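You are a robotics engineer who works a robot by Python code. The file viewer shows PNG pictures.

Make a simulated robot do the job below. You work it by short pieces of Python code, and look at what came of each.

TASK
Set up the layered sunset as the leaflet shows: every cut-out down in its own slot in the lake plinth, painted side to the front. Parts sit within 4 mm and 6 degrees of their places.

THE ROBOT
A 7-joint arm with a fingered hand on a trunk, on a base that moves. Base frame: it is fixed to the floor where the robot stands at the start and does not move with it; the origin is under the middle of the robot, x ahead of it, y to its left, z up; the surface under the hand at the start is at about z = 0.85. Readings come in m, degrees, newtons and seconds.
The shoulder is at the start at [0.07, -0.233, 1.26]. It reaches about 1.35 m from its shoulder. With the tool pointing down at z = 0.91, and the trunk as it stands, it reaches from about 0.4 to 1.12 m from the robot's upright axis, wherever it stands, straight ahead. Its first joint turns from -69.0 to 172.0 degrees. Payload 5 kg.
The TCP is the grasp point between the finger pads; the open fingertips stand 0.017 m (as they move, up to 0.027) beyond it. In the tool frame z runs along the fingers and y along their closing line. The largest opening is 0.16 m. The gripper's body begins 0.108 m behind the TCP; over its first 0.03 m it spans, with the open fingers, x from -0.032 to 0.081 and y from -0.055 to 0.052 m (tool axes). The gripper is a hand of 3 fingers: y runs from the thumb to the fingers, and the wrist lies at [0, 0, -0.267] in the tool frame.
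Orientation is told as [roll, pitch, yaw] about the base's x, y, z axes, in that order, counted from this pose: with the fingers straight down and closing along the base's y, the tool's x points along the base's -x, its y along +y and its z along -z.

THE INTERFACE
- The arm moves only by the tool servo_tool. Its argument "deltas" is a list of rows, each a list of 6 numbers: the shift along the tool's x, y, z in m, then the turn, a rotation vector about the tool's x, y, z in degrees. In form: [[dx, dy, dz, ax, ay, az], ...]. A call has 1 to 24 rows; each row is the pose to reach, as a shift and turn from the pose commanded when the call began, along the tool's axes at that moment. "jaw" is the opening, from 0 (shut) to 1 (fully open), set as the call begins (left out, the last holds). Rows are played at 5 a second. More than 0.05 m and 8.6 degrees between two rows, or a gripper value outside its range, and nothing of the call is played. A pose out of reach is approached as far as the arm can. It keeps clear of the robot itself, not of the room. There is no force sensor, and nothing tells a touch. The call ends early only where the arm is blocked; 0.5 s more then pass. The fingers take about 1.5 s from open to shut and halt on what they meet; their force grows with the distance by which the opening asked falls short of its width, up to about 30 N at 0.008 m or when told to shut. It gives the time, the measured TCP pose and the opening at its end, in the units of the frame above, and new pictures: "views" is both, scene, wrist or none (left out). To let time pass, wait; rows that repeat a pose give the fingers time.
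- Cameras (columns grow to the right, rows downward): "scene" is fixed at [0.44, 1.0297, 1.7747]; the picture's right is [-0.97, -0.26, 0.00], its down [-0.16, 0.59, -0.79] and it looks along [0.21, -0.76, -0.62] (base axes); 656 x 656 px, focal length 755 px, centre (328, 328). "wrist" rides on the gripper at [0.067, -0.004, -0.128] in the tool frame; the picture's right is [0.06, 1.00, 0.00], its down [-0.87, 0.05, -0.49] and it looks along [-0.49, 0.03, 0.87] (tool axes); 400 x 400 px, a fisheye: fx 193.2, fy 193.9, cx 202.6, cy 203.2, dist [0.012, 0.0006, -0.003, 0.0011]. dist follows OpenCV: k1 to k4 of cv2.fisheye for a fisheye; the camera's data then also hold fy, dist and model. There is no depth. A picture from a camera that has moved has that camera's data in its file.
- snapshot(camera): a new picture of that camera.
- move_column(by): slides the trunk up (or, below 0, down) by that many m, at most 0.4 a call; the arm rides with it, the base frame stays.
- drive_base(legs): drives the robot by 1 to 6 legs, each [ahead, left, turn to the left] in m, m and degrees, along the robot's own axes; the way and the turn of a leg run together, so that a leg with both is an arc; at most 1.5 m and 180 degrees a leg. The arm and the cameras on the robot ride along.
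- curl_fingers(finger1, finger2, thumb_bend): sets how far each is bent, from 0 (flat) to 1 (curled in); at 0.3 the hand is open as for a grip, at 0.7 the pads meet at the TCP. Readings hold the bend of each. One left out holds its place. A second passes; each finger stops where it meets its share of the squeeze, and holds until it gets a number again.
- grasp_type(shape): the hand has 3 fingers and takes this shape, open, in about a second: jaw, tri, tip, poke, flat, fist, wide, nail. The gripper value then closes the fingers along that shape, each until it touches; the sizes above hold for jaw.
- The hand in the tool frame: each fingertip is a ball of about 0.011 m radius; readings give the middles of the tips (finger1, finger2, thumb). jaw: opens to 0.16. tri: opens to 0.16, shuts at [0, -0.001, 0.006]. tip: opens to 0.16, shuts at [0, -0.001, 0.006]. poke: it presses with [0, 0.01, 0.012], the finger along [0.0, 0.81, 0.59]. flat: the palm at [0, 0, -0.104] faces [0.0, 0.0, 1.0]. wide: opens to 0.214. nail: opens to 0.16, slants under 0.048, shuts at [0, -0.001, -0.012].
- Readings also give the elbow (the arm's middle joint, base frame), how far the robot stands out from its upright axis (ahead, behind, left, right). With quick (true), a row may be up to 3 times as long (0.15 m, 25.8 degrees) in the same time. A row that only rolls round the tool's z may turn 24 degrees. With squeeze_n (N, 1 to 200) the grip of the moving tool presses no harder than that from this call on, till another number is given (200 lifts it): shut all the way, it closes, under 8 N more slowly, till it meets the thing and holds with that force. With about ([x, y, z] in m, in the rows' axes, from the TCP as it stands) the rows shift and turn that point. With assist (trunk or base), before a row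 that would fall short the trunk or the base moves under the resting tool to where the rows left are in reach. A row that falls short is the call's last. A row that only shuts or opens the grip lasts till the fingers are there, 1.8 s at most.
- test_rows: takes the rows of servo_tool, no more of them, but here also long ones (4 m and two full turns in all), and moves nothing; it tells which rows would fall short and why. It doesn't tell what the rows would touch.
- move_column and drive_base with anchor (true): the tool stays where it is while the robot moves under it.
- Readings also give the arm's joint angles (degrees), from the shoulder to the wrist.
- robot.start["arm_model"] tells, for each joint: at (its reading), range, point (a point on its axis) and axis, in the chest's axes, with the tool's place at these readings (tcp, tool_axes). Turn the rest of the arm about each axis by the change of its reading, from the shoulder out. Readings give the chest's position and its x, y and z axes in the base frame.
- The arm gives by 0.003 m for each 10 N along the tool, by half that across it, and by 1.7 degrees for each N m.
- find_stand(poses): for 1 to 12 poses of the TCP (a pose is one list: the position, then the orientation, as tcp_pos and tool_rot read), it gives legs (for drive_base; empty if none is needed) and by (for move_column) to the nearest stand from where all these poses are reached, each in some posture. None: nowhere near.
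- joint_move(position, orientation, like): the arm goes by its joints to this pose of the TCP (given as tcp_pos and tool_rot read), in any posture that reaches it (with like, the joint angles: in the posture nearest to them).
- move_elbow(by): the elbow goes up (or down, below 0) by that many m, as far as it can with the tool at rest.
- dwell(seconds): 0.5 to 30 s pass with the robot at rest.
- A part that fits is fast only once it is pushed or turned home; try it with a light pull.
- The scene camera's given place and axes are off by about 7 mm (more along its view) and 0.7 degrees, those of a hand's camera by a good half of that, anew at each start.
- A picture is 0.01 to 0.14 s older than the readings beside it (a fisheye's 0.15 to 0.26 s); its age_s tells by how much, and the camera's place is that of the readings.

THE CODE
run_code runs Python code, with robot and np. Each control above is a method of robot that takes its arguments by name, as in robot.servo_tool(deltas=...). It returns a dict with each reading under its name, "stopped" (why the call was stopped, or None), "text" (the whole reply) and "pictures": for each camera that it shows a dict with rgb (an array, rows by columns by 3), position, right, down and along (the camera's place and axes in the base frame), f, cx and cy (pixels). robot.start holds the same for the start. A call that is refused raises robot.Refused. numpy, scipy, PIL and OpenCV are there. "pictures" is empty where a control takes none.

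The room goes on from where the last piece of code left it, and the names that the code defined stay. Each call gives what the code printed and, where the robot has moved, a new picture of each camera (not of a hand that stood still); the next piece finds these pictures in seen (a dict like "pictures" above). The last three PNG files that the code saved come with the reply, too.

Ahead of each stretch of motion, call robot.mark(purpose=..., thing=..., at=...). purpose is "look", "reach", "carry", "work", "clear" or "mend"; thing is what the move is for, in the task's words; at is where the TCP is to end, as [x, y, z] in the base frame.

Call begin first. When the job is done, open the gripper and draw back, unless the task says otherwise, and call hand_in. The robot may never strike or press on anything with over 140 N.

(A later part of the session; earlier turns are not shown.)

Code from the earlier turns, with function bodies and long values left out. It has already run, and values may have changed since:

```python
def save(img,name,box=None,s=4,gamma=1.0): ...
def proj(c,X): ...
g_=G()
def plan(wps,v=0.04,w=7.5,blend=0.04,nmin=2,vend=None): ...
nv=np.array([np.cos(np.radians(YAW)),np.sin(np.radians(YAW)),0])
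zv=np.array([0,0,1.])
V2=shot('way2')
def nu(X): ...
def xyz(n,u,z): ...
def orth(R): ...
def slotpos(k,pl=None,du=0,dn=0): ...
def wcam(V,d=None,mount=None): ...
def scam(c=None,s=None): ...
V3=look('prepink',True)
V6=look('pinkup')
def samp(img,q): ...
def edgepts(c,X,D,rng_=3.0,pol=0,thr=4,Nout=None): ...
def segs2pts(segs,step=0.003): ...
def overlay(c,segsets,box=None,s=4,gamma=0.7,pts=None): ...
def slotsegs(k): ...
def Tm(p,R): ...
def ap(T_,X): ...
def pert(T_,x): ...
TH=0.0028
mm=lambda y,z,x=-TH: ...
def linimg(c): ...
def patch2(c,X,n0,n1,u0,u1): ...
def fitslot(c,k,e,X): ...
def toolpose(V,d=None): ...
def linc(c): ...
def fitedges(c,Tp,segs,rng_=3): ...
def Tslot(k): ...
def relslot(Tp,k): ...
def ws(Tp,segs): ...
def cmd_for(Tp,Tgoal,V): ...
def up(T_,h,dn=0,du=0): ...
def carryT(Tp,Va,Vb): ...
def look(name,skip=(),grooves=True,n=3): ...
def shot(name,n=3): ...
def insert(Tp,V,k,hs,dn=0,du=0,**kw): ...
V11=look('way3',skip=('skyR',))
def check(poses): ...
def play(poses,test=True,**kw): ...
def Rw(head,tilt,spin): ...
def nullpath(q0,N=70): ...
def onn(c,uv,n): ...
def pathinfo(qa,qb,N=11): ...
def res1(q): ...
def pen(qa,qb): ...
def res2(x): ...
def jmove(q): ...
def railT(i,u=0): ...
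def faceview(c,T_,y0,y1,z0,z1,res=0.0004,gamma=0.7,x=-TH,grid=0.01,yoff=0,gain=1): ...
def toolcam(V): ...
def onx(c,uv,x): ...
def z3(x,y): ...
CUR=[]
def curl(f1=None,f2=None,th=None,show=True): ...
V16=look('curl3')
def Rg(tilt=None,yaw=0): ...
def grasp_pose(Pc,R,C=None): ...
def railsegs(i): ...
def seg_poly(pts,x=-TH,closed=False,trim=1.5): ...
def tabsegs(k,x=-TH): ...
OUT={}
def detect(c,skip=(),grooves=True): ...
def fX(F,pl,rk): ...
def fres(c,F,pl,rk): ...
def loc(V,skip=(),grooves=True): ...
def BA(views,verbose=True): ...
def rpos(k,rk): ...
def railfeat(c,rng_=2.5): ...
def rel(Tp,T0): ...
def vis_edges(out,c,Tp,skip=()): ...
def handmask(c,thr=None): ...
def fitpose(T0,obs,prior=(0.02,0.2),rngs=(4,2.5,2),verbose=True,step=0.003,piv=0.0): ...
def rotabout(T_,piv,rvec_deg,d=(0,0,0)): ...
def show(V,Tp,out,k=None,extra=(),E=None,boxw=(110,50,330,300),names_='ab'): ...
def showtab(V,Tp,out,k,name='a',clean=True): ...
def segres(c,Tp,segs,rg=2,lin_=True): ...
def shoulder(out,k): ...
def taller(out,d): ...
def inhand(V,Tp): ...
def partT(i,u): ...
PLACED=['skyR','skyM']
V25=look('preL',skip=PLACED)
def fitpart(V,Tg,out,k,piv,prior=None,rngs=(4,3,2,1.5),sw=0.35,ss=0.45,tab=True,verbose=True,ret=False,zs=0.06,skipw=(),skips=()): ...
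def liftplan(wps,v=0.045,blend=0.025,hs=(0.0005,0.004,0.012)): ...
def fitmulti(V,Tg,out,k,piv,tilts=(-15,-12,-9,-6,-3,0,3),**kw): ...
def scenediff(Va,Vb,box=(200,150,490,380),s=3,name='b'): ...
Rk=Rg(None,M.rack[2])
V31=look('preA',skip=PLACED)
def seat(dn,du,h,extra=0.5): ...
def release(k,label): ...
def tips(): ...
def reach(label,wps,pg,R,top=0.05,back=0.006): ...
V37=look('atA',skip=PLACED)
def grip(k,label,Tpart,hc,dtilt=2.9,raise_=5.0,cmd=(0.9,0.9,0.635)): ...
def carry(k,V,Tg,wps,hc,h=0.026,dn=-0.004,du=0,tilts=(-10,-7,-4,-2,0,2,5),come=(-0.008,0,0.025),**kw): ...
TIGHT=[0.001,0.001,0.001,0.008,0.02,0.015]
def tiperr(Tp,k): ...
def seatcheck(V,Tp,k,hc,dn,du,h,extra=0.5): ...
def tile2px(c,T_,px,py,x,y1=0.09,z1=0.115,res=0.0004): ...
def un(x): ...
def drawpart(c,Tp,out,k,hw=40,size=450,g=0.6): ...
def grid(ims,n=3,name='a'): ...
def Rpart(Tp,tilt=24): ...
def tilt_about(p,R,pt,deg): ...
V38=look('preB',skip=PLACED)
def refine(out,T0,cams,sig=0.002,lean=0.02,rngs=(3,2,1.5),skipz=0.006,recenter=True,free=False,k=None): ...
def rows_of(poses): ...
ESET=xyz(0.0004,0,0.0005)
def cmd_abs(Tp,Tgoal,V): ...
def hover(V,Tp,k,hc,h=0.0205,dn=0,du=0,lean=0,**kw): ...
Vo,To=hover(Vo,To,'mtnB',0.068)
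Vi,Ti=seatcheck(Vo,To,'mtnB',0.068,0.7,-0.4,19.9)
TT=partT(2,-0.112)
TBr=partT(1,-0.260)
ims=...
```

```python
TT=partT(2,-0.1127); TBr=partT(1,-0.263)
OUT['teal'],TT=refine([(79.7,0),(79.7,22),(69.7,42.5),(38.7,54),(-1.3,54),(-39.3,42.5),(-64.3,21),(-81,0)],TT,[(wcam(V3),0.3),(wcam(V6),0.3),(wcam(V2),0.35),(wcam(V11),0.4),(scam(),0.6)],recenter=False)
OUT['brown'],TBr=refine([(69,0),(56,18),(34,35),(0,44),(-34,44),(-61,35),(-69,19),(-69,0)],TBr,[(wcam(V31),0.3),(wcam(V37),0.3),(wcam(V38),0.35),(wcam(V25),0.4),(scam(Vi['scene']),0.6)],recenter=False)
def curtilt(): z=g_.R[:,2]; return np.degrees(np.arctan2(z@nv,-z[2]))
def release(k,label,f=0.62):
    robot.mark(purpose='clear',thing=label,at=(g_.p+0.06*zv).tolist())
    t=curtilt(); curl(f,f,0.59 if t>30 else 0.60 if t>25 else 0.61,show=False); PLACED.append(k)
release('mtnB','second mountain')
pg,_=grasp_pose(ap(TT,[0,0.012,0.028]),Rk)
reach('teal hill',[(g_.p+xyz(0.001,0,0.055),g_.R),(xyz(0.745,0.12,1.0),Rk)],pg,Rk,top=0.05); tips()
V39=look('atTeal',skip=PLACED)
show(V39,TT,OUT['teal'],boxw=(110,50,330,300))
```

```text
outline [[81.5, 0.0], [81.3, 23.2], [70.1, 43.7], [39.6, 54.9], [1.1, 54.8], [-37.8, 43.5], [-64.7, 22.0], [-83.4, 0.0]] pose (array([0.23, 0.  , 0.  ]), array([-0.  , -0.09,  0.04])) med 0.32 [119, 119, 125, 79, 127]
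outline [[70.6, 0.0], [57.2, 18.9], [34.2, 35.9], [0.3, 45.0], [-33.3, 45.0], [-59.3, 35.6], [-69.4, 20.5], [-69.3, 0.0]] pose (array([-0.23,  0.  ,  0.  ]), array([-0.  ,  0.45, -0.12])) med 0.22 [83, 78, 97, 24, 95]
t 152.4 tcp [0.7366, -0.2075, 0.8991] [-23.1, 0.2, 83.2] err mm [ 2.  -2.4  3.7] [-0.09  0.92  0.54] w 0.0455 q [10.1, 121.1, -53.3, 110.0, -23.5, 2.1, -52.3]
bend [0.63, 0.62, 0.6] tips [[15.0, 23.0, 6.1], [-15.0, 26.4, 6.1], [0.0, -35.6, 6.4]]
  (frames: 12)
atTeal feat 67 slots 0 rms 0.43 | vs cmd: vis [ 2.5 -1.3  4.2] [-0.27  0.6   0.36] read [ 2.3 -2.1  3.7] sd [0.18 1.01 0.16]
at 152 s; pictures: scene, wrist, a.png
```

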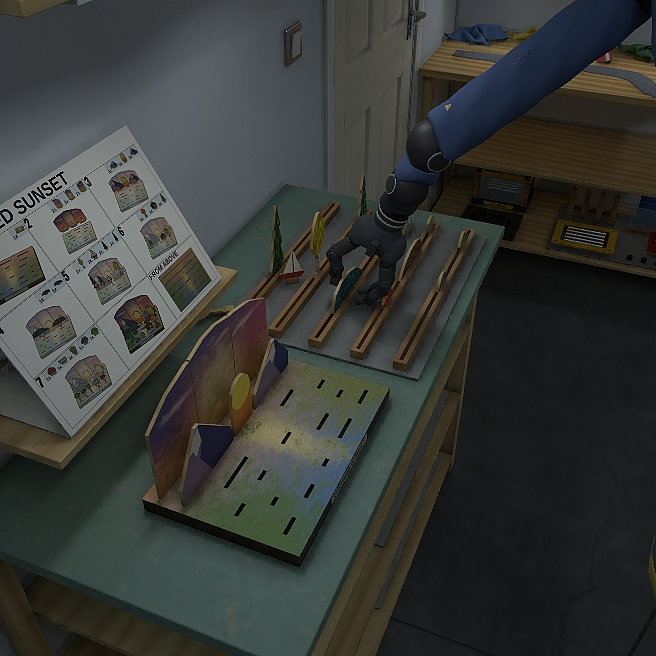

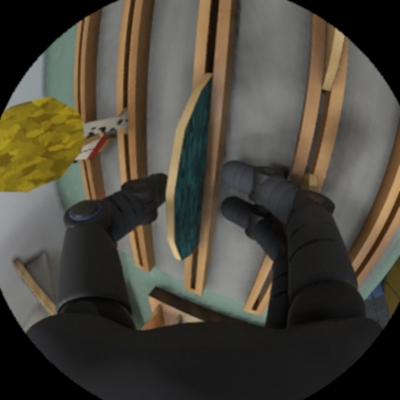

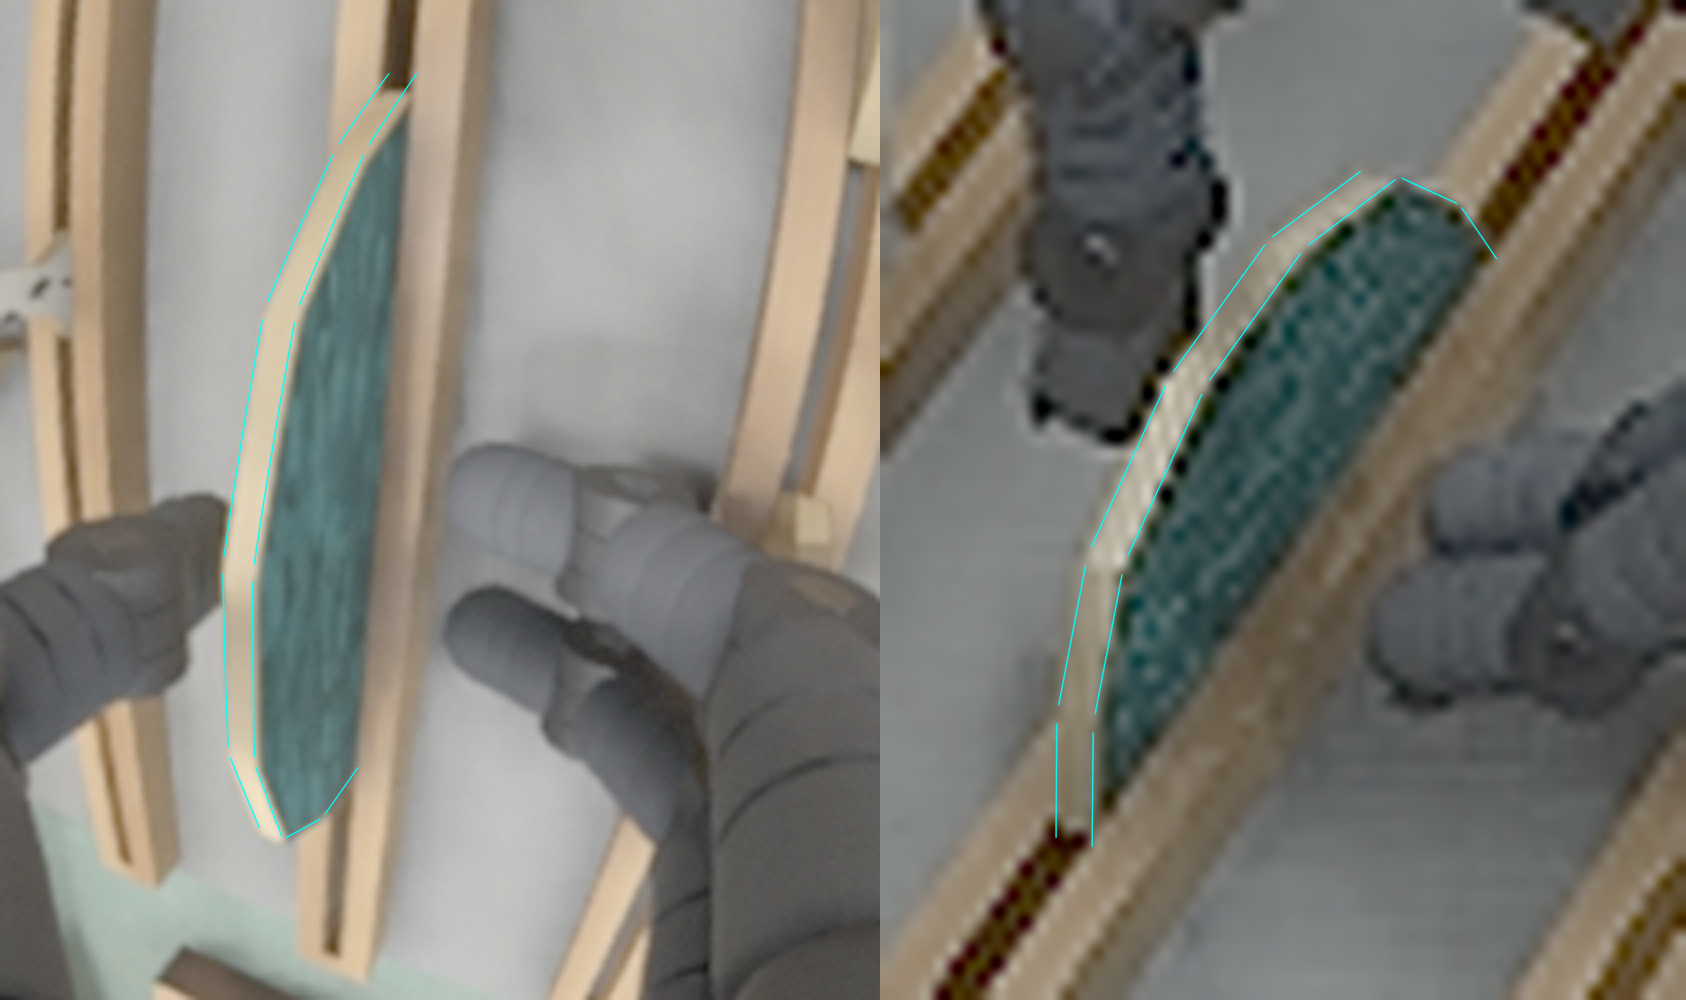

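```python
OUT['teal']=[(81,0),(81,23.2),(70.1,43.7),(39.6,54.9),(1.1,54.8),(-37.8,43.5),(-64.7,22),(-79.5,4),(-79.5,0)]
Vh,Tg=grip('teal','teal hill',TT,0.028,dtilt=0,raise_=3.5)
show(Vh,TT,OUT['teal'],boxw=(110,50,330,300))
scenediff(Vi,Vh,box=(320,240,440,340),s=6)
```

```text
bend [0.64, 0.76, 0.63] tips [[14.5, 22.6, 7.4], [-15.6, -0.4, -5.0], [-0.5, -26.3, 5.0]] w 0.0364 None
  (frames: 12)
held_teal feat 65 slots 0 rms 0.39 | vs cmd: vis [ 2.1 -1.1  2.3] [-0.31  1.01  0.58] read [ 1.2 -1.4  2.7] sd [0.18 1.01 0.15]
at 154 s; pictures: scene, wrist, a.png, b.png
```

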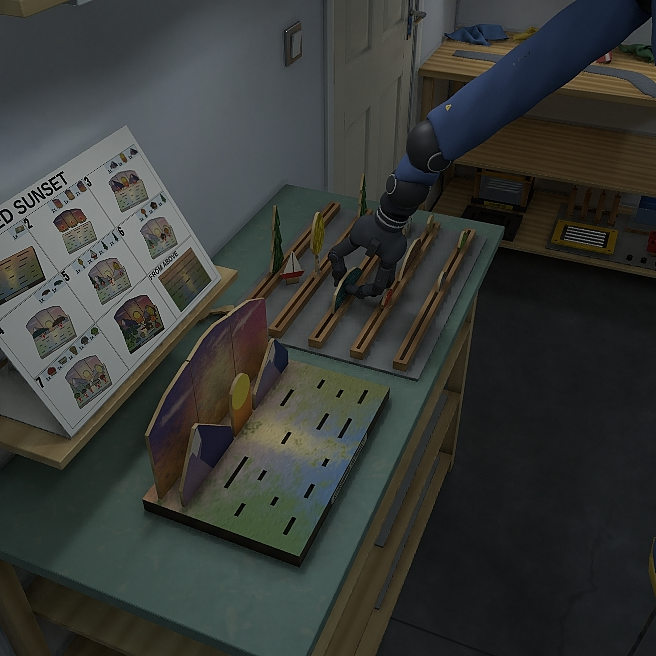

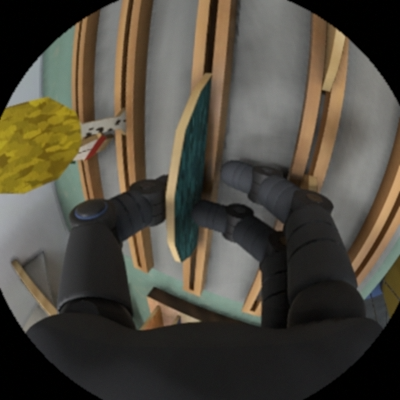

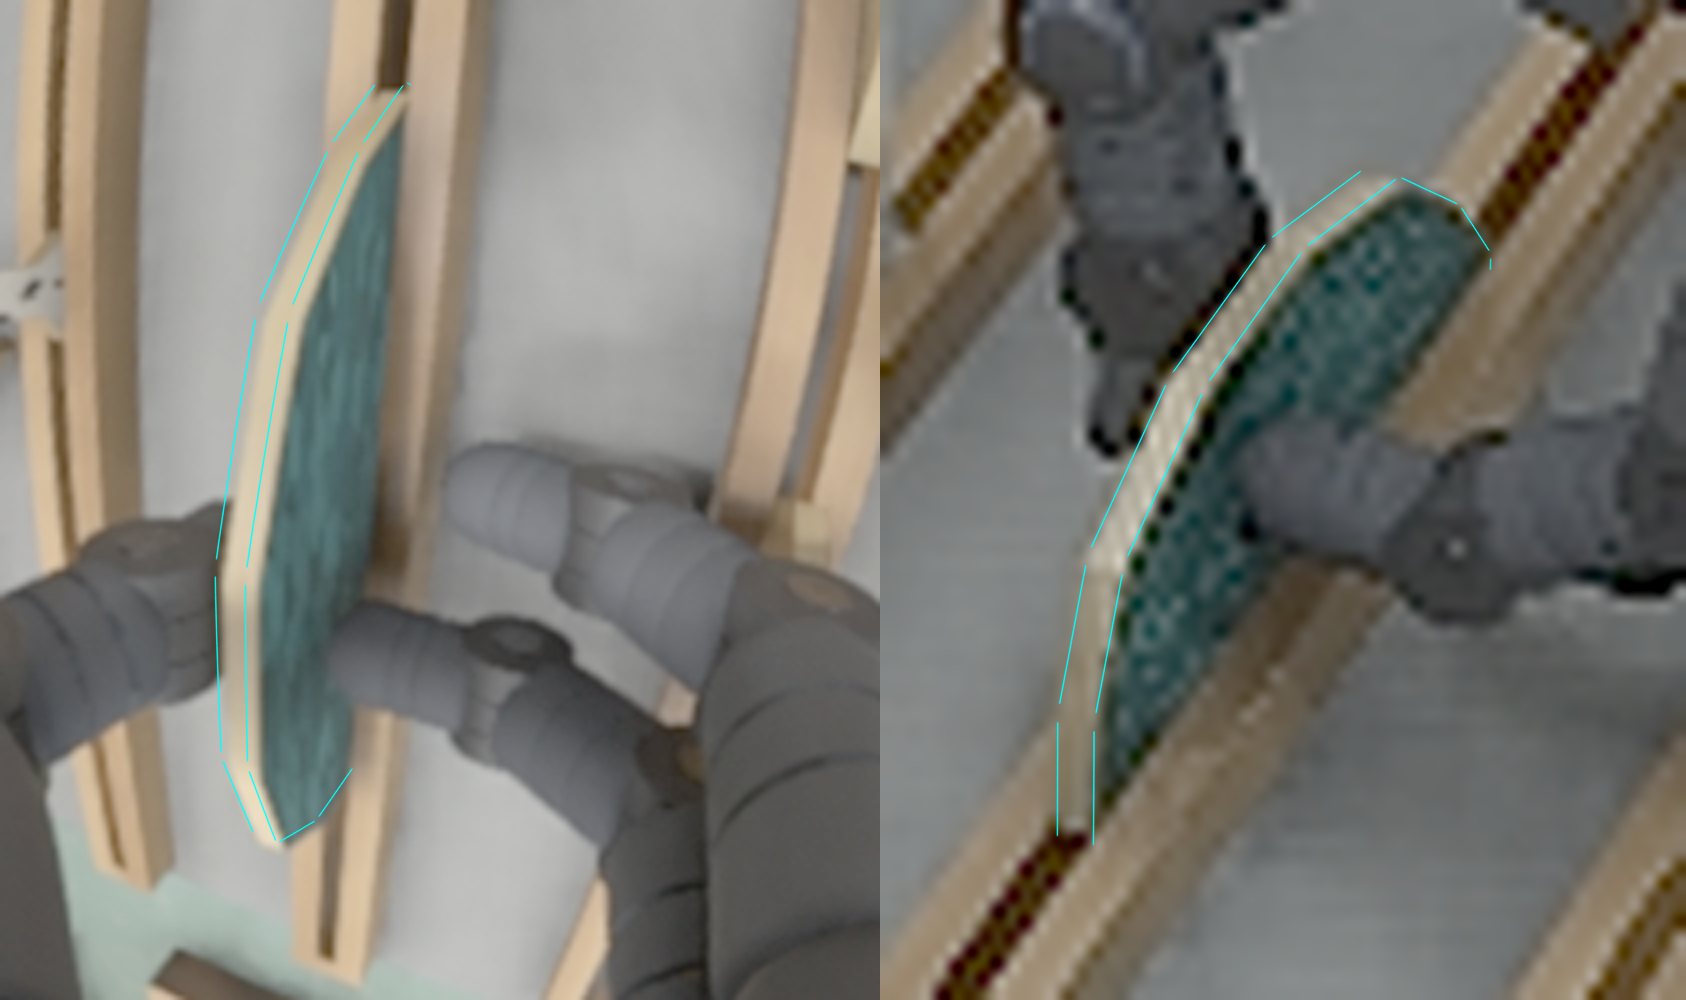

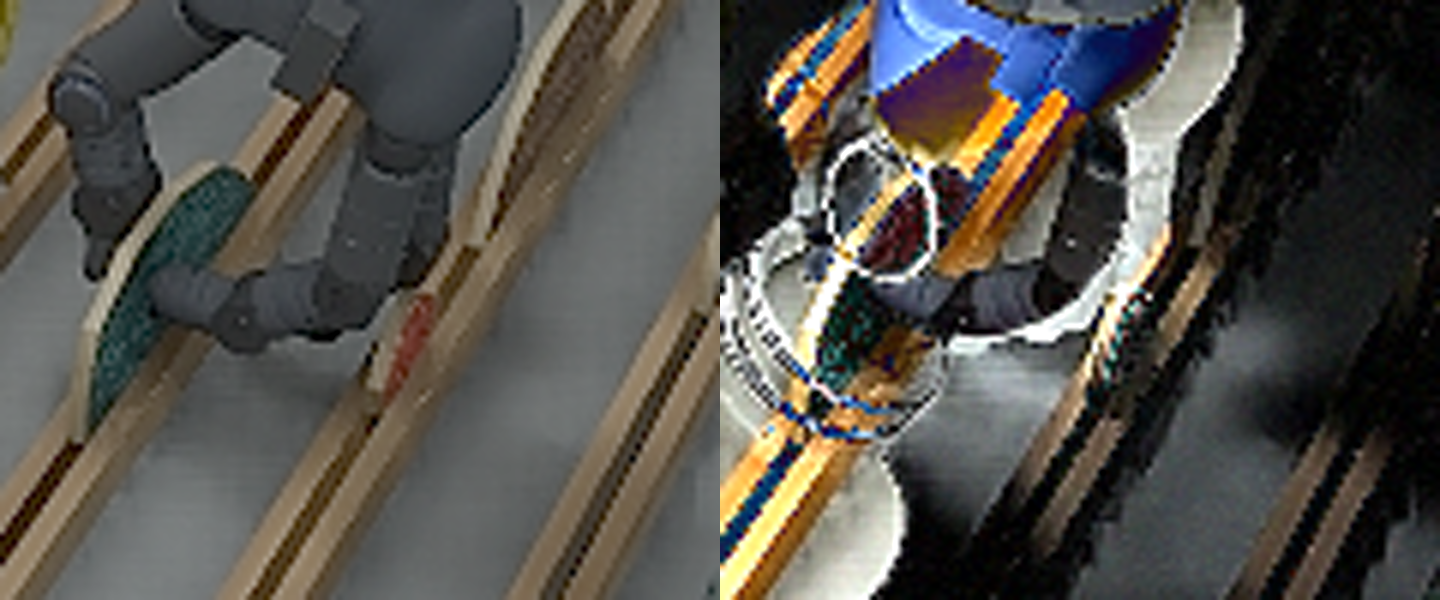

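```python
import inspect
tips(); print(nu(g_.p),nu(pg),curtilt(),g_.last['text'])
w=wcam(Vh); save(w['rgb'],'a.png',s=2.5,gamma=0.7)
q=proj(scam(Vh['scene']),g_.p).astype(int); save(Vh['scene']['rgb'],'b.png',(q[0]-70,q[1]-70,q[0]+70,q[1]+70),7,0.7)
```

```text
bend [0.64, 0.76, 0.63] tips [[14.5, 22.6, 7.4], [-15.6, -0.4, -5.0], [-0.5, -26.3, 5.0]]
[ 0.75596334 -0.10085016  0.89543861] [ 0.75596334 -0.10085016  0.89543861] 23.998612546588575 clock: 153.7
tcp_pos: [0.7356, -0.2066, 0.8981]
tool_rot: [-23.0, 0.2, 83.3]
gripper_width: 0.0364
shape: fingers
bend: [0.64, 0.76, 0.63]
fingertips: [[0.0145, 0.0226, 0.0074], [-0.0156, -0.0004, -0.005], [-0.0005, -0.0263, 0.005]]
joint angles: [10.1, 121.1, -53.3, 110.1, -23.5, 2.1, -52.3]
elbow: [0.2791, -0.2026, 1.526]
trunk travel left (down, up): [-0.651, 0.289]
robot x, y, heading: [0.0042, 0.474, 18.3]
stands out: [0.533, 0.28, 0.28, 0.939]
chest position: [0.0097, 0.4652, 1.2618]
chest axes: [[0.9482, 0.3176, -0.0014], [-0.3176, 0.9482, 0.0063], [0.0034, -0.0056, 1.0]]
at 154 s; pictures: a.png, b.png
```

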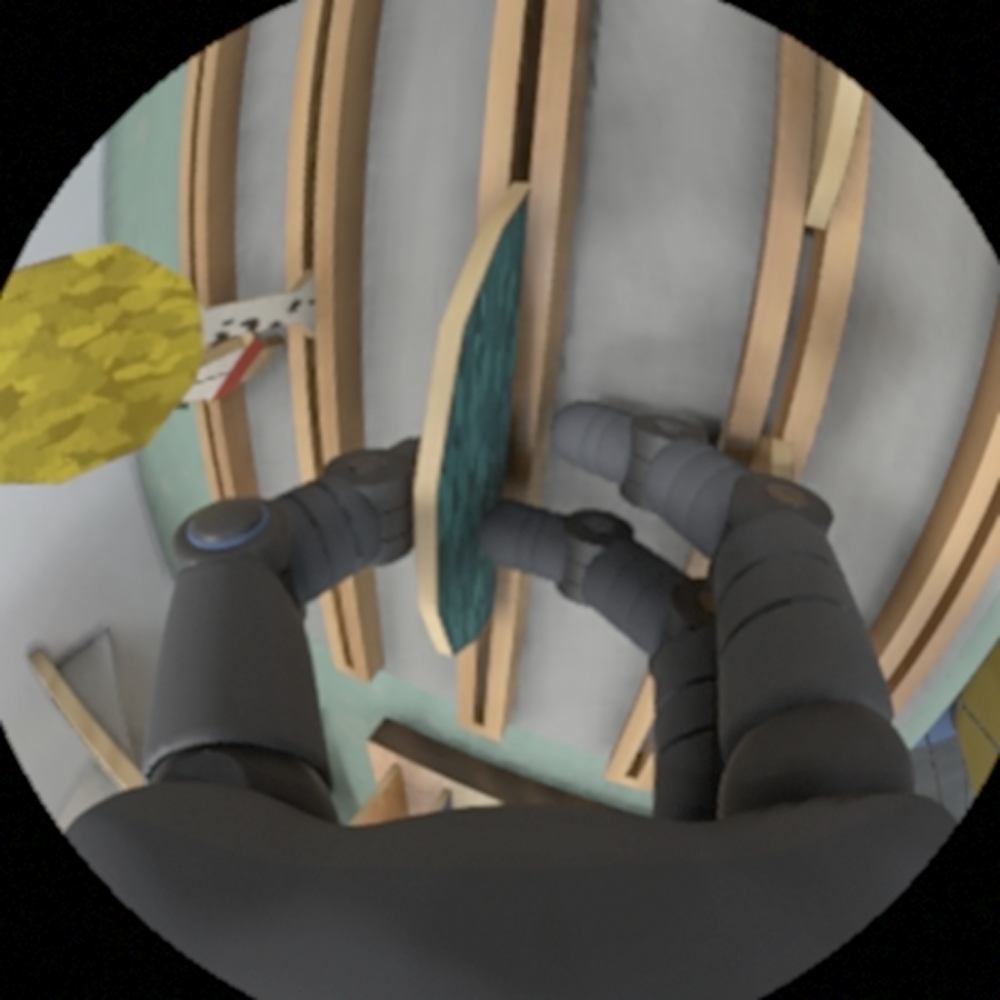

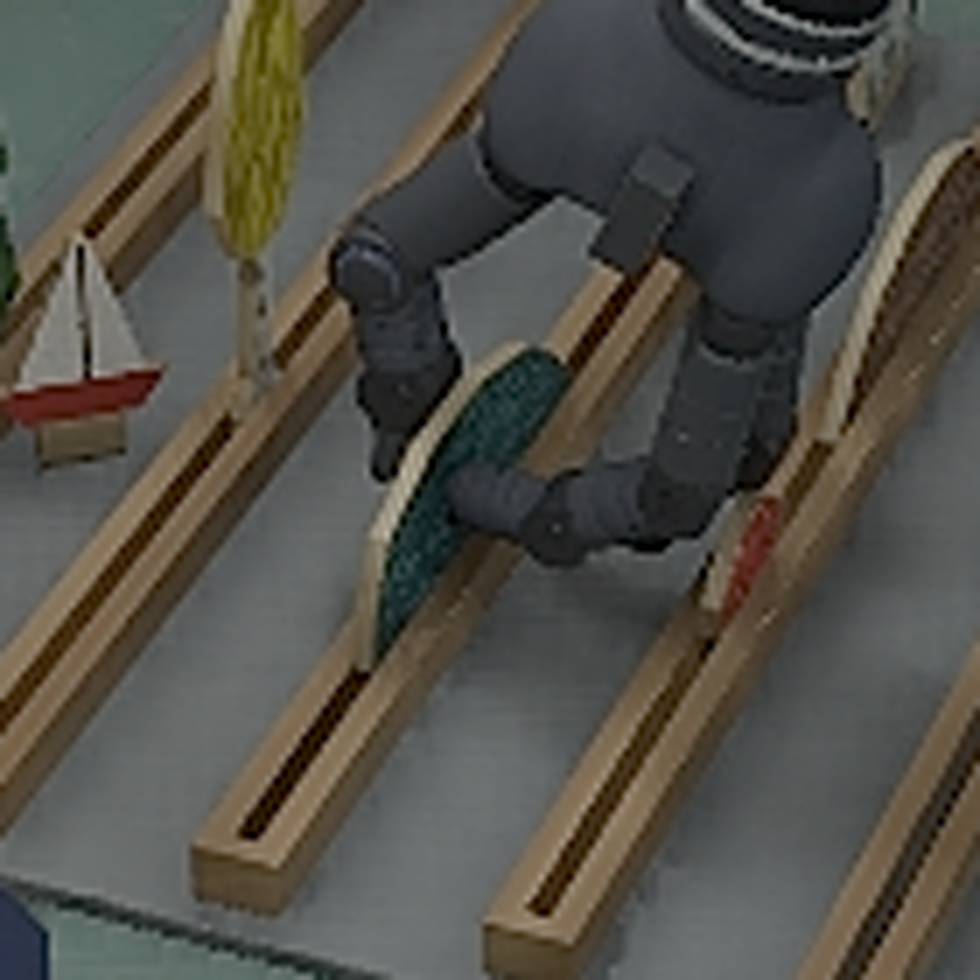

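```python
robot.mark(purpose='mend',thing='teal hill',at=(g_.p+0.008*zv).tolist())
p0=g_.p.copy(); play([(p0+0.003*zv,g_.R),(p0+0.008*zv,g_.R)])
curl(0.9,0.9,0.635)
Vh=look('held_teal2',skip=PLACED)
w=wcam(Vh); save(w['rgb'],'b.png',s=2.5,gamma=0.7)
Tg2=fitmulti(Vh,rotabout(TT,0.028,[0,2.9,0],(0,0,9)),OUT['teal'],'teal',0.028,tilts=(-6,-3,0,3),tab=False)
print(rel(Tg2,TT)); inhand(Vh,Tg2); show(Vh,Tg2,OUT['teal'],'teal')
```

```text
t 154.8 tcp [0.7338, -0.2056, 0.9023] [-23.7, 0.0, 83.0] err mm [-0.8 -0.5 -1.1] [0.04 0.3  0.35] w 0.0382 q [10.8, 121.7, -53.8, 110.9, -23.0, 1.7, -51.9]
bend [0.68, 0.78, 0.63] tips [[15.2, 14.2, 4.5], [-14.8, -2.9, -8.7], [-0.7, -26.3, 5.9]] w 0.0287 None
  (frames: 12)
held_teal2 feat 66 slots 0 rms 0.34 | vs cmd: vis [ 0.  -0.3 -0.4] [-0.13  0.25  0.3 ] read [-1.2 -0.4 -0.9] sd [0.18 0.78 0.15]
[(np.float64(0.47), -6), (np.float64(2.18), 3), (np.float64(2.19), 0), (np.float64(2.19), -3)]
fit n [102, 94] med 0.26 shift [0.  0.1 0. ] [-0.11  0.04 -0.02]
(array([-0.12,  2.29,  5.76]), array([-0.65, -2.48, -0.35]))
in hand: tilt 21.2 yaw 0.6 C [  9.2 -12.4   1.2] h 29.2
at 156 s; pictures: scene, wrist, b.png, a.png
```

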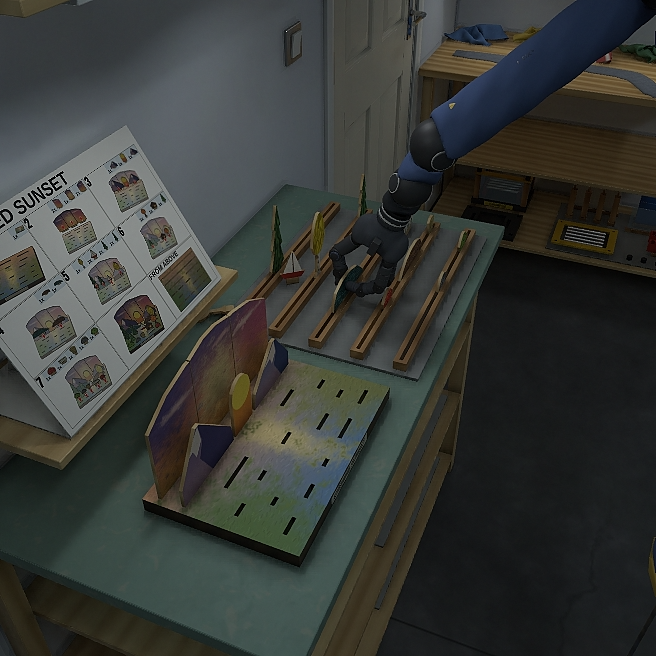

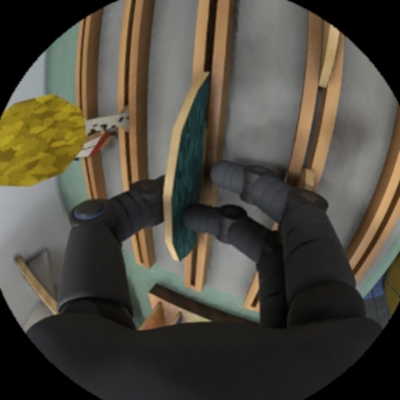

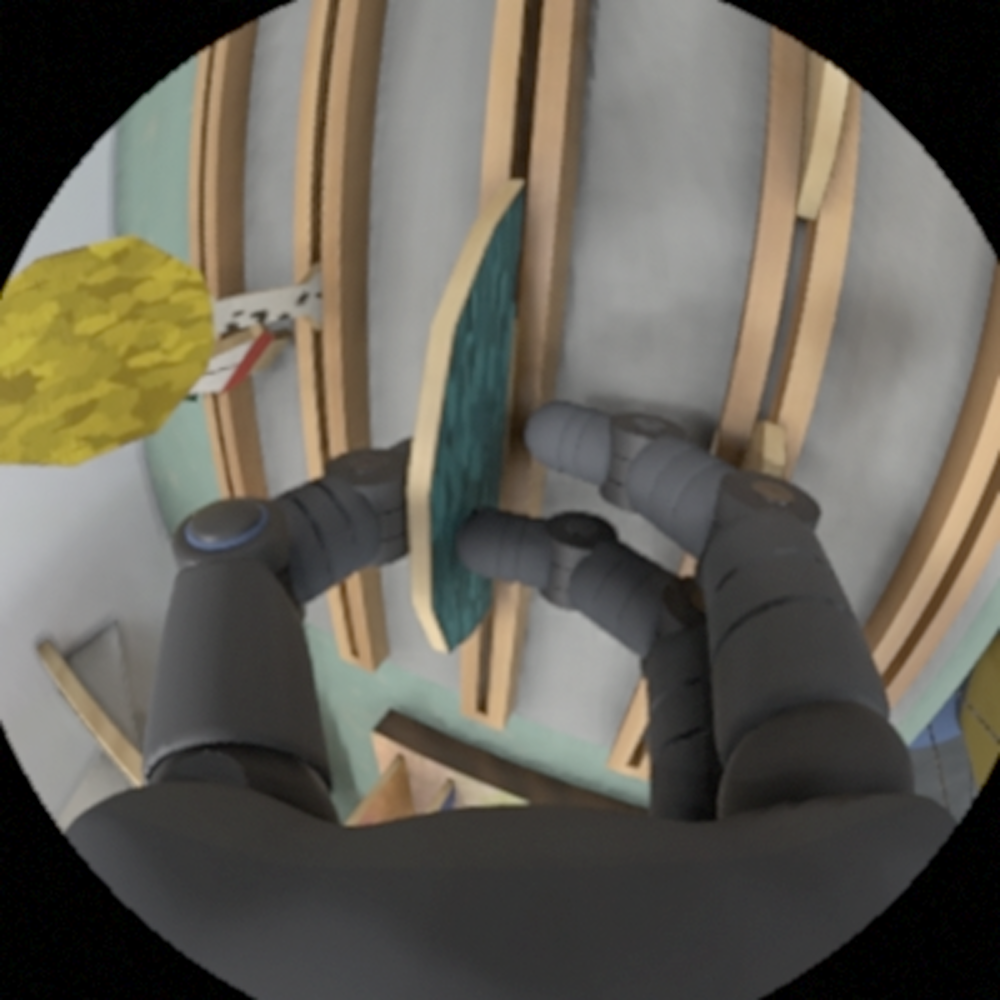

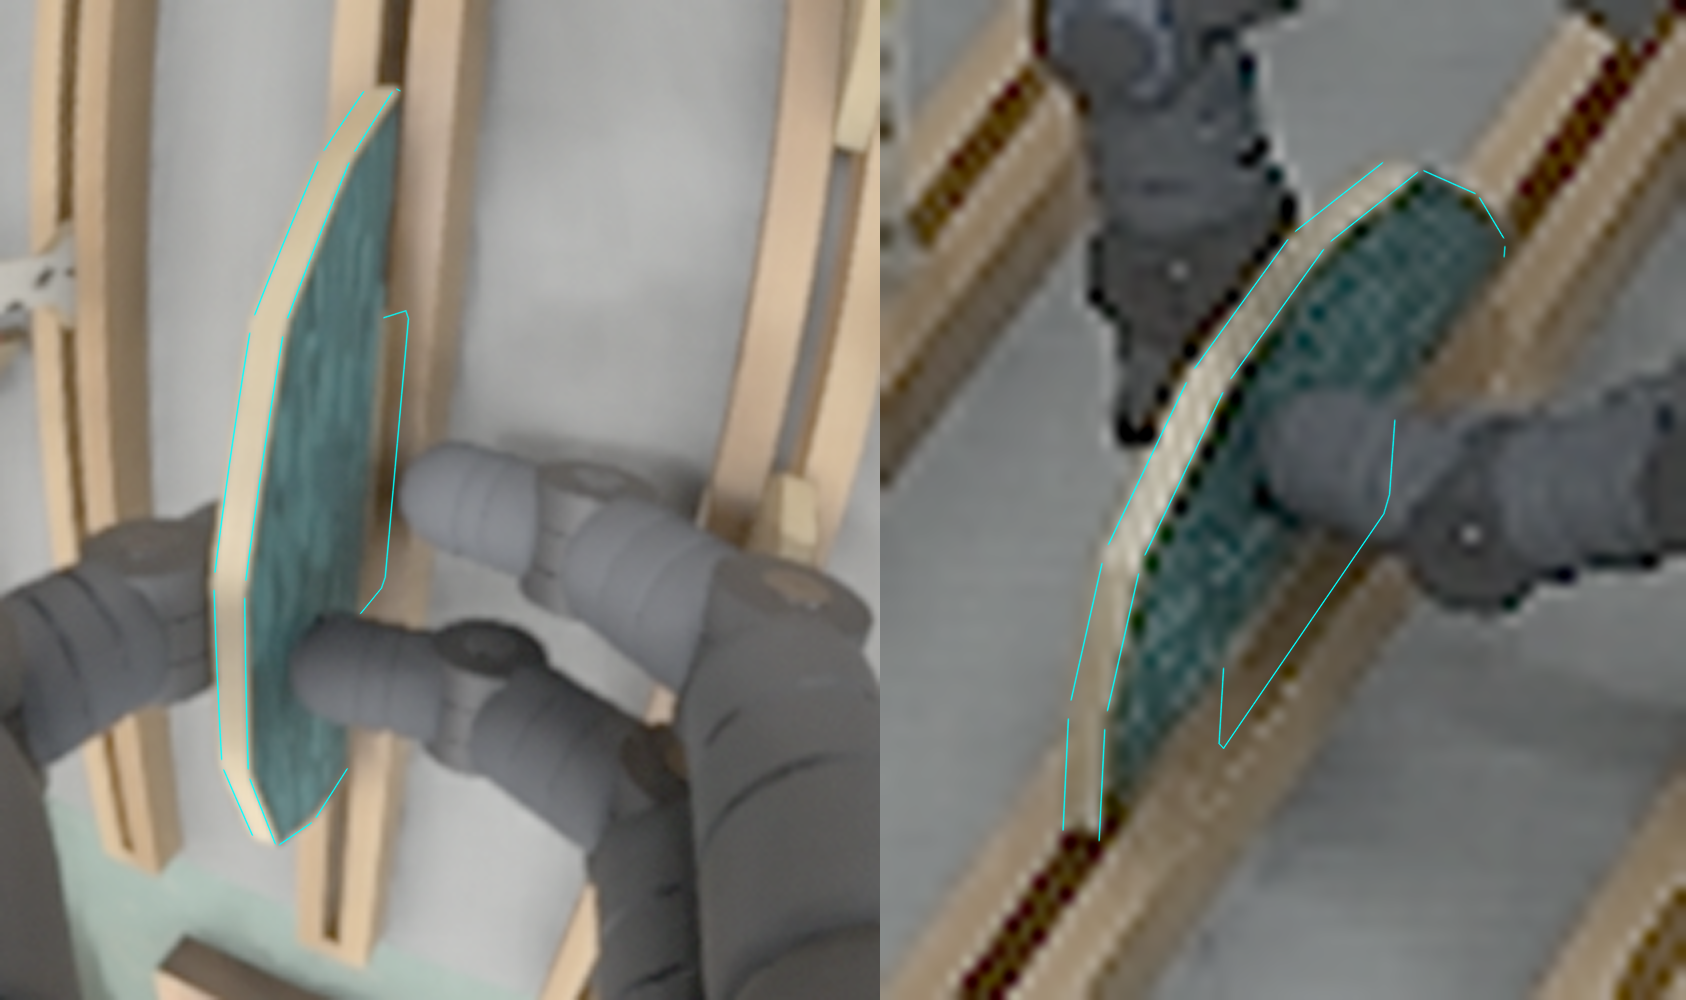

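```python
V=shot('chk'); 
q=proj(scam(V['scene']),g_.p).astype(int); save(V['scene']['rgb'],'a.png',(q[0]-30,q[1]-40,q[0]+60,q[1]+50),11,0.7)
save(V['wrist']['rgb'],'b.png',(190,120,370,300),6,0.6)
print(CUR[-12:])
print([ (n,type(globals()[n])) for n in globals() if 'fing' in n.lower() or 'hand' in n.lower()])
```

```text
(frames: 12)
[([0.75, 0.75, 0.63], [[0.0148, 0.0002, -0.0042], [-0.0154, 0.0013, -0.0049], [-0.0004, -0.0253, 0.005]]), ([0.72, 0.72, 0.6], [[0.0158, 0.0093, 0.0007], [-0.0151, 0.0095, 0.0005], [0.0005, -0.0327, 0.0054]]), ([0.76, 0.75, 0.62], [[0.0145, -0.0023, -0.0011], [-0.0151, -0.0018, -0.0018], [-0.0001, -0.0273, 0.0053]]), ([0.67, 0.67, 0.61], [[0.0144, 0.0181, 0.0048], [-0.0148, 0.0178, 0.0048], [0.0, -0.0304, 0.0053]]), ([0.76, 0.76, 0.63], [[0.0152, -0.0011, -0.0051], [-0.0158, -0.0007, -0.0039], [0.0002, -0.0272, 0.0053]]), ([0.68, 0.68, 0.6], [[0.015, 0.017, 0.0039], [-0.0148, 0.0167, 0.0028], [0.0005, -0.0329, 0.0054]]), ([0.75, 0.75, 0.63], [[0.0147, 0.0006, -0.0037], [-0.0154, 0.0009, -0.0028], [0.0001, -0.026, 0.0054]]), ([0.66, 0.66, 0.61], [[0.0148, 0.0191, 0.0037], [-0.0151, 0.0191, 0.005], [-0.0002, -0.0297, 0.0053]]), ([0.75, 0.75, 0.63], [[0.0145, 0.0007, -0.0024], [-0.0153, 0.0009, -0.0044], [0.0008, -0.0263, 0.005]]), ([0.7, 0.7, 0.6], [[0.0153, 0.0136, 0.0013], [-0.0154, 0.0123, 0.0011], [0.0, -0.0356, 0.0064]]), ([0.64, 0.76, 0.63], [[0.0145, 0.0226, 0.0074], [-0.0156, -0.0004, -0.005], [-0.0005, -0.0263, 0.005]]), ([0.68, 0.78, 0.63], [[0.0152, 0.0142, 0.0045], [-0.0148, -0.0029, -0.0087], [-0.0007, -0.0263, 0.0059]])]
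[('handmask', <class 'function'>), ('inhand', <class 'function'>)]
at 156 s; pictures: a.png, b.png
```

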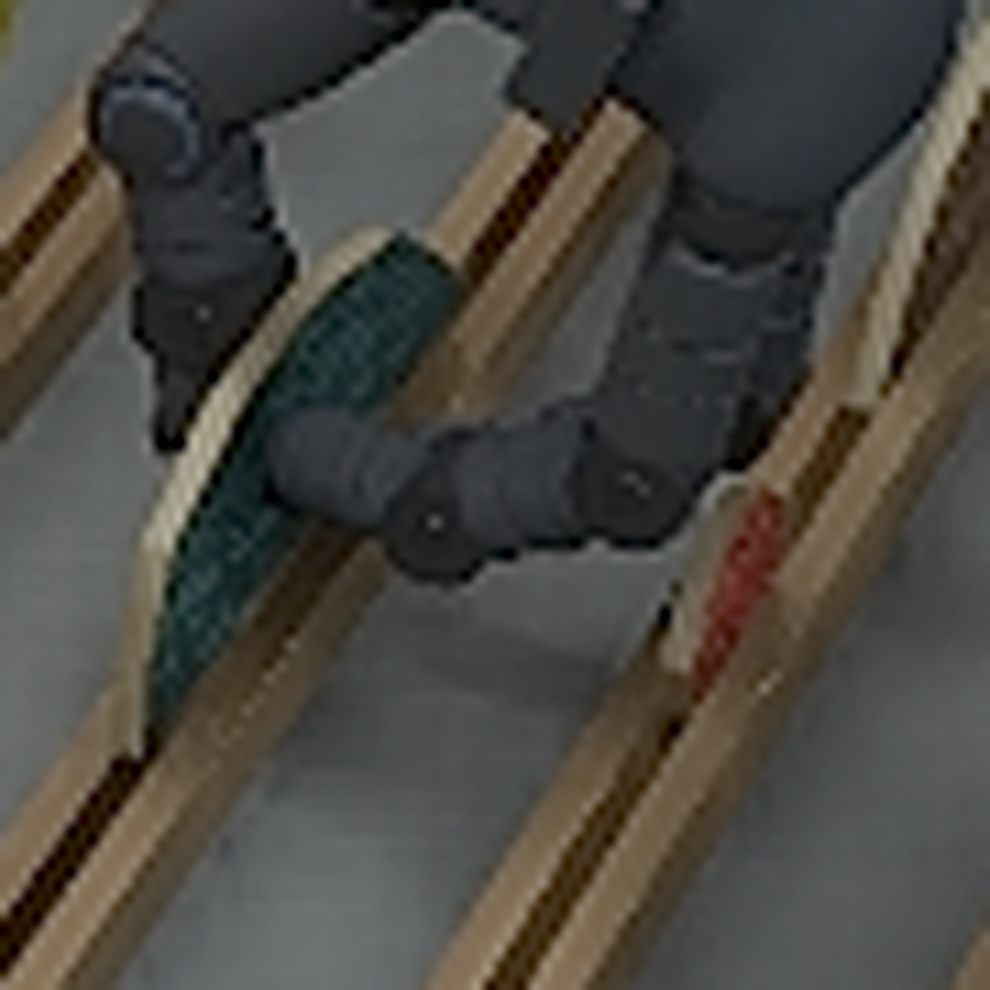

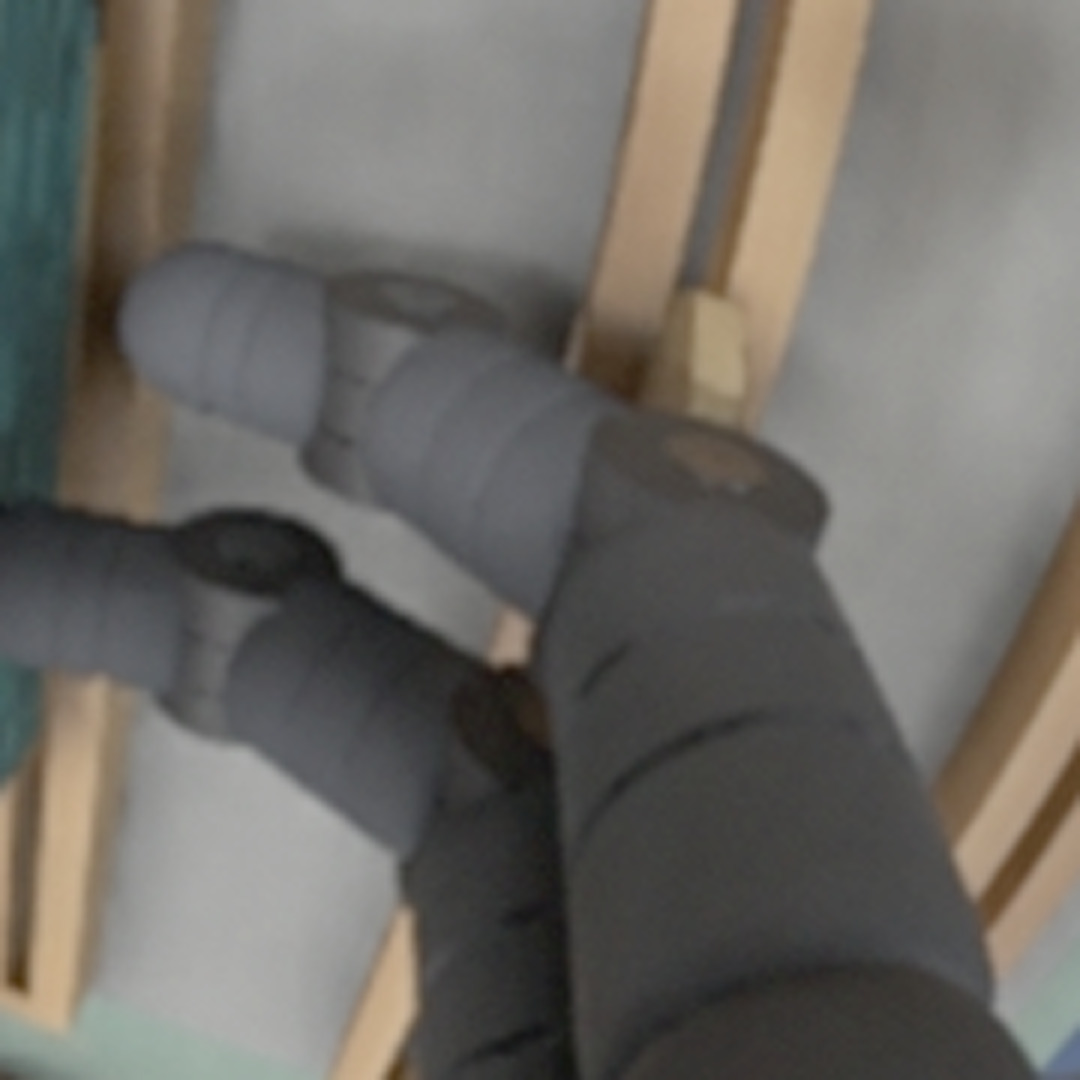

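```python
robot.mark(purpose='mend',thing='teal hill',at=(g_.p+0.007*zv).tolist())
p0=g_.p.copy(); play([(p0+0.003*zv,g_.R),(p0+0.007*zv,g_.R)]); tips()
curl(f1=0.9)
Vp=Vh; Vh=look('held_teal3',skip=PLACED)
w=wcam(Vh)
Tg2=fitmulti(Vh,carryT(Tg2,Vp,Vh),OUT['teal'],'teal',0.028,tilts=(-6,-3,0,3),tab=False)
print(rel(Tg2,TT)); inhand(Vh,Tg2); show(Vh,Tg2,OUT['teal'],'teal')
```

```text
t 156.7 tcp [0.7348, -0.2054, 0.9098] [-23.8, 0.0, 83.0] err mm [ 0.2 -0.3 -0.6] [0.02 0.2  0.35] w 0.0285 q [11.1, 122.3, -53.8, 111.1, -23.1, 2.0, -51.7]
bend [0.68, 0.78, 0.63] tips [[15.2, 14.2, 4.5], [-14.8, -2.9, -8.7], [-0.2, -25.3, 5.3]]
bend [0.78, 0.79, 0.63] tips [[14.7, -5.2, -7.7], [-15.5, -6.0, -10.4], [-0.1, -27.7, 6.2]] w 0.0154 None
  (frames: 12)
held_teal3 feat 70 slots 0 rms 0.35 | vs cmd: vis [-0.4  0.1  0.4] [-0.11  0.23  0.24] read [ 0.4 -0.2 -0.3] sd [0.19 0.79 0.15]
[(np.float64(1.62), -3), (np.float64(1.63), 0), (np.float64(1.63), 3), (np.float64(1.86), -6)]
fit n [102, 90] med 0.66 shift [ 0.  0. -0.] [-0.02  0.02 -0.  ]
(array([ 0.02,  2.88, 13.35]), array([-0.75, -2.26, -0.34]))
in hand: tilt 21.4 yaw 0.5 C [  8.9 -13.1   1.2] h 29.7
at 158 s; pictures: scene, wrist, a.png
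```

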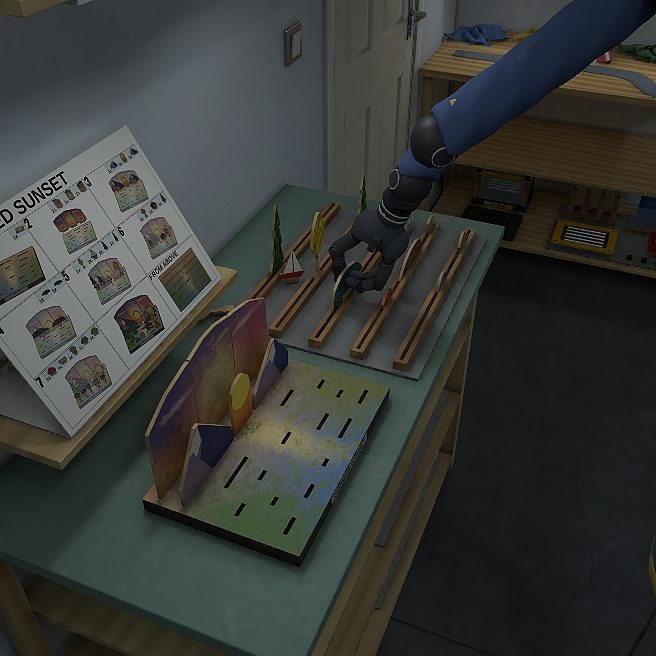

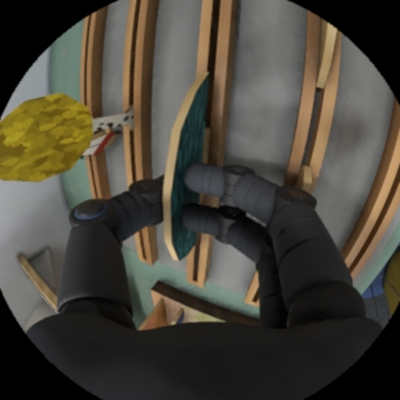

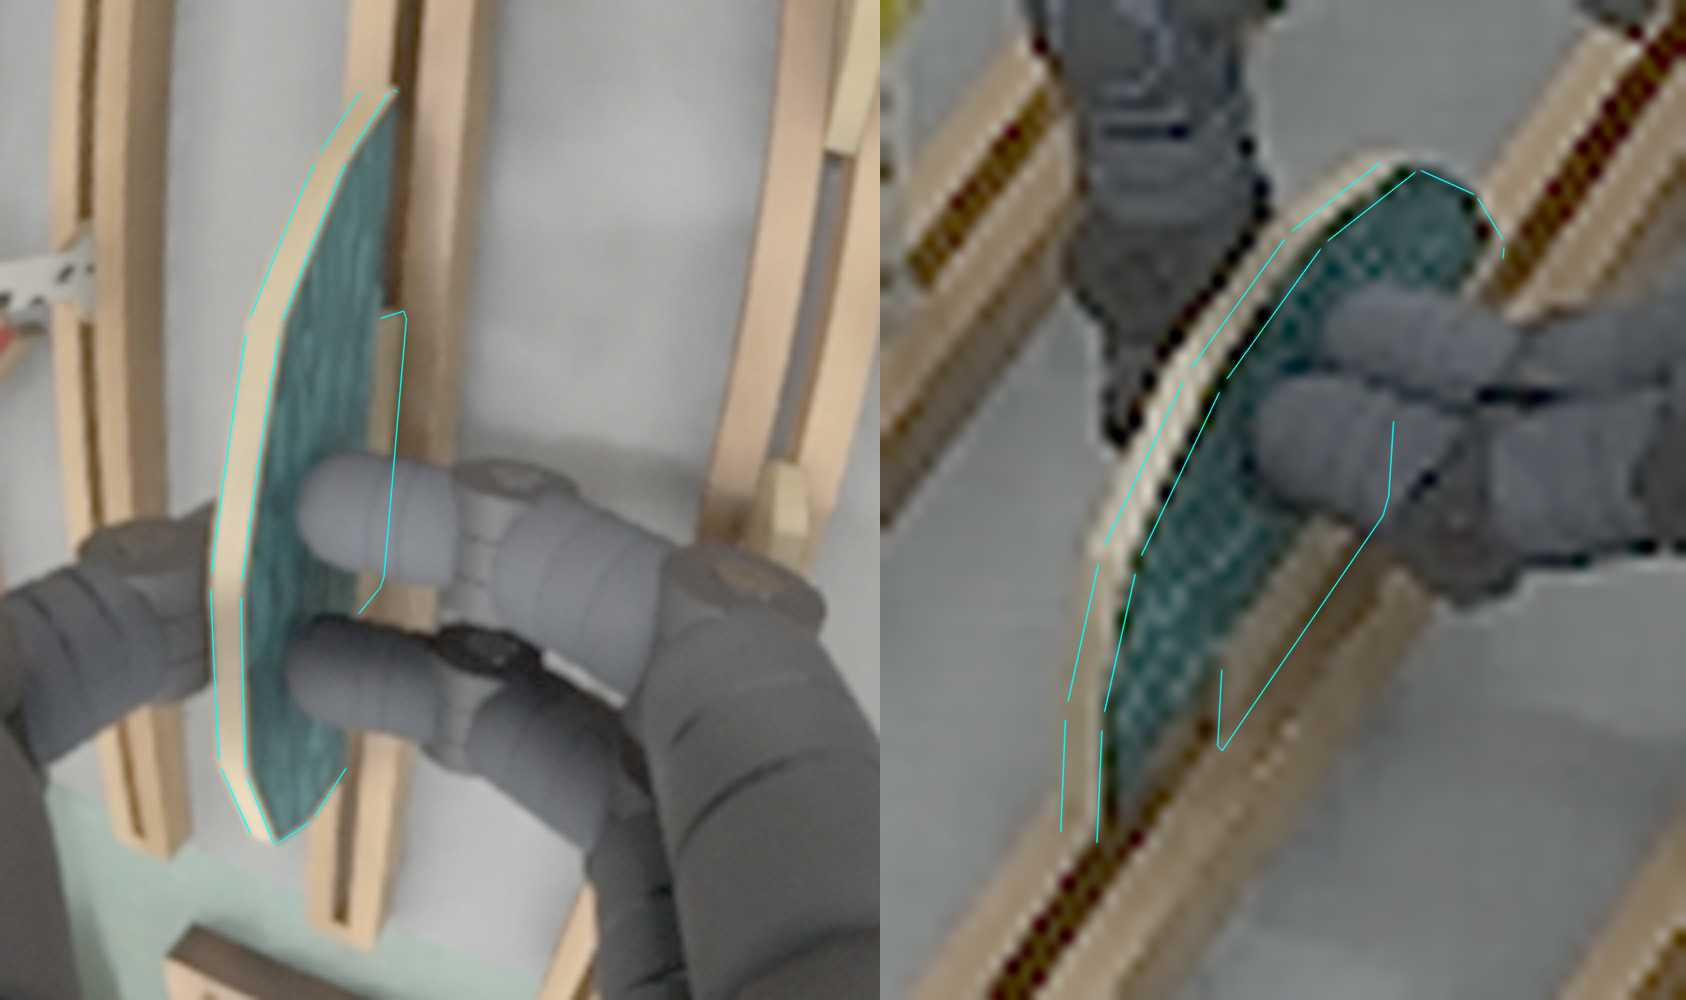

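```python
k='teal'; hc=0.030
robot.mark(purpose='carry',thing='teal hill',at=(slotpos(k)+hc*zv).tolist())
Tg=rotabout(Tg2,hc,[0,7,0])
pe,Re=cmd_for(Tg,up(Tslot(k),0.03,-0.006,0),Vh); print(nu(pe),nu(g_.p))
Vo,To=carry(k,Vh,Tg,[(g_.p+xyz(-0.004,0.004,0.04),g_.R),(xyz(0.715,0.06,0.96),None),(xyz(0.715,0.36,0.96),None)],hc,h=0.03,dn=-0.006,tilts=(-10,-7,-4,-2,0,2,5,8),come=(-0.006,-0.005,0.018))
```

```text
[0.72556845 0.41651108 0.93202792] [ 0.75596334 -0.10085016  0.91043861]
t 162.1 tcp [0.7744, 0.3132, 0.9343] [-28.7, -0.7, 83.0] err mm [-2.1  1.7  2.3] [-0.02 -0.04  0.29] w 0.0144 q [-43.8, 135.9, 25.4, 131.6, -52.1, -22.3, 7.7]
bend [0.78, 0.79, 0.64] tips [[14.6, -4.4, -5.8], [-14.8, -4.9, -9.9], [-0.5, -25.6, 6.1]]
  (frames: 12)
over_teal feat 5 slots 5 rms 1.04 | vs cmd: vis [-1.4  1.   2.4] [ 0.   -0.04  0.11] read [-2.3  1.4  2.3] sd [0.2  0.28 0.32]
[(np.float64(0.48), -7), (np.float64(0.48), -4), (np.float64(0.48), -10), (np.float64(1.38), -2), (np.float64(2.0), 2), (np.float64(2.05), 5), (np.float64(2.09), 8), (np.float64(2.38), 0)]
fit n [133, 156] med 0.34 shift [ 0.  -0.1 -0.1] [ 0.16 -0.01  0.05]
REL (array([-0.32,  1.2 , 31.89]), array([ 1.  , -9.74,  0.97]))
in hand: tilt 19.0 yaw -0.6 C [  9.1 -14.7   1.2] h 31.1
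at 162 s; pictures: scene, wrist, a.png, b.png
```

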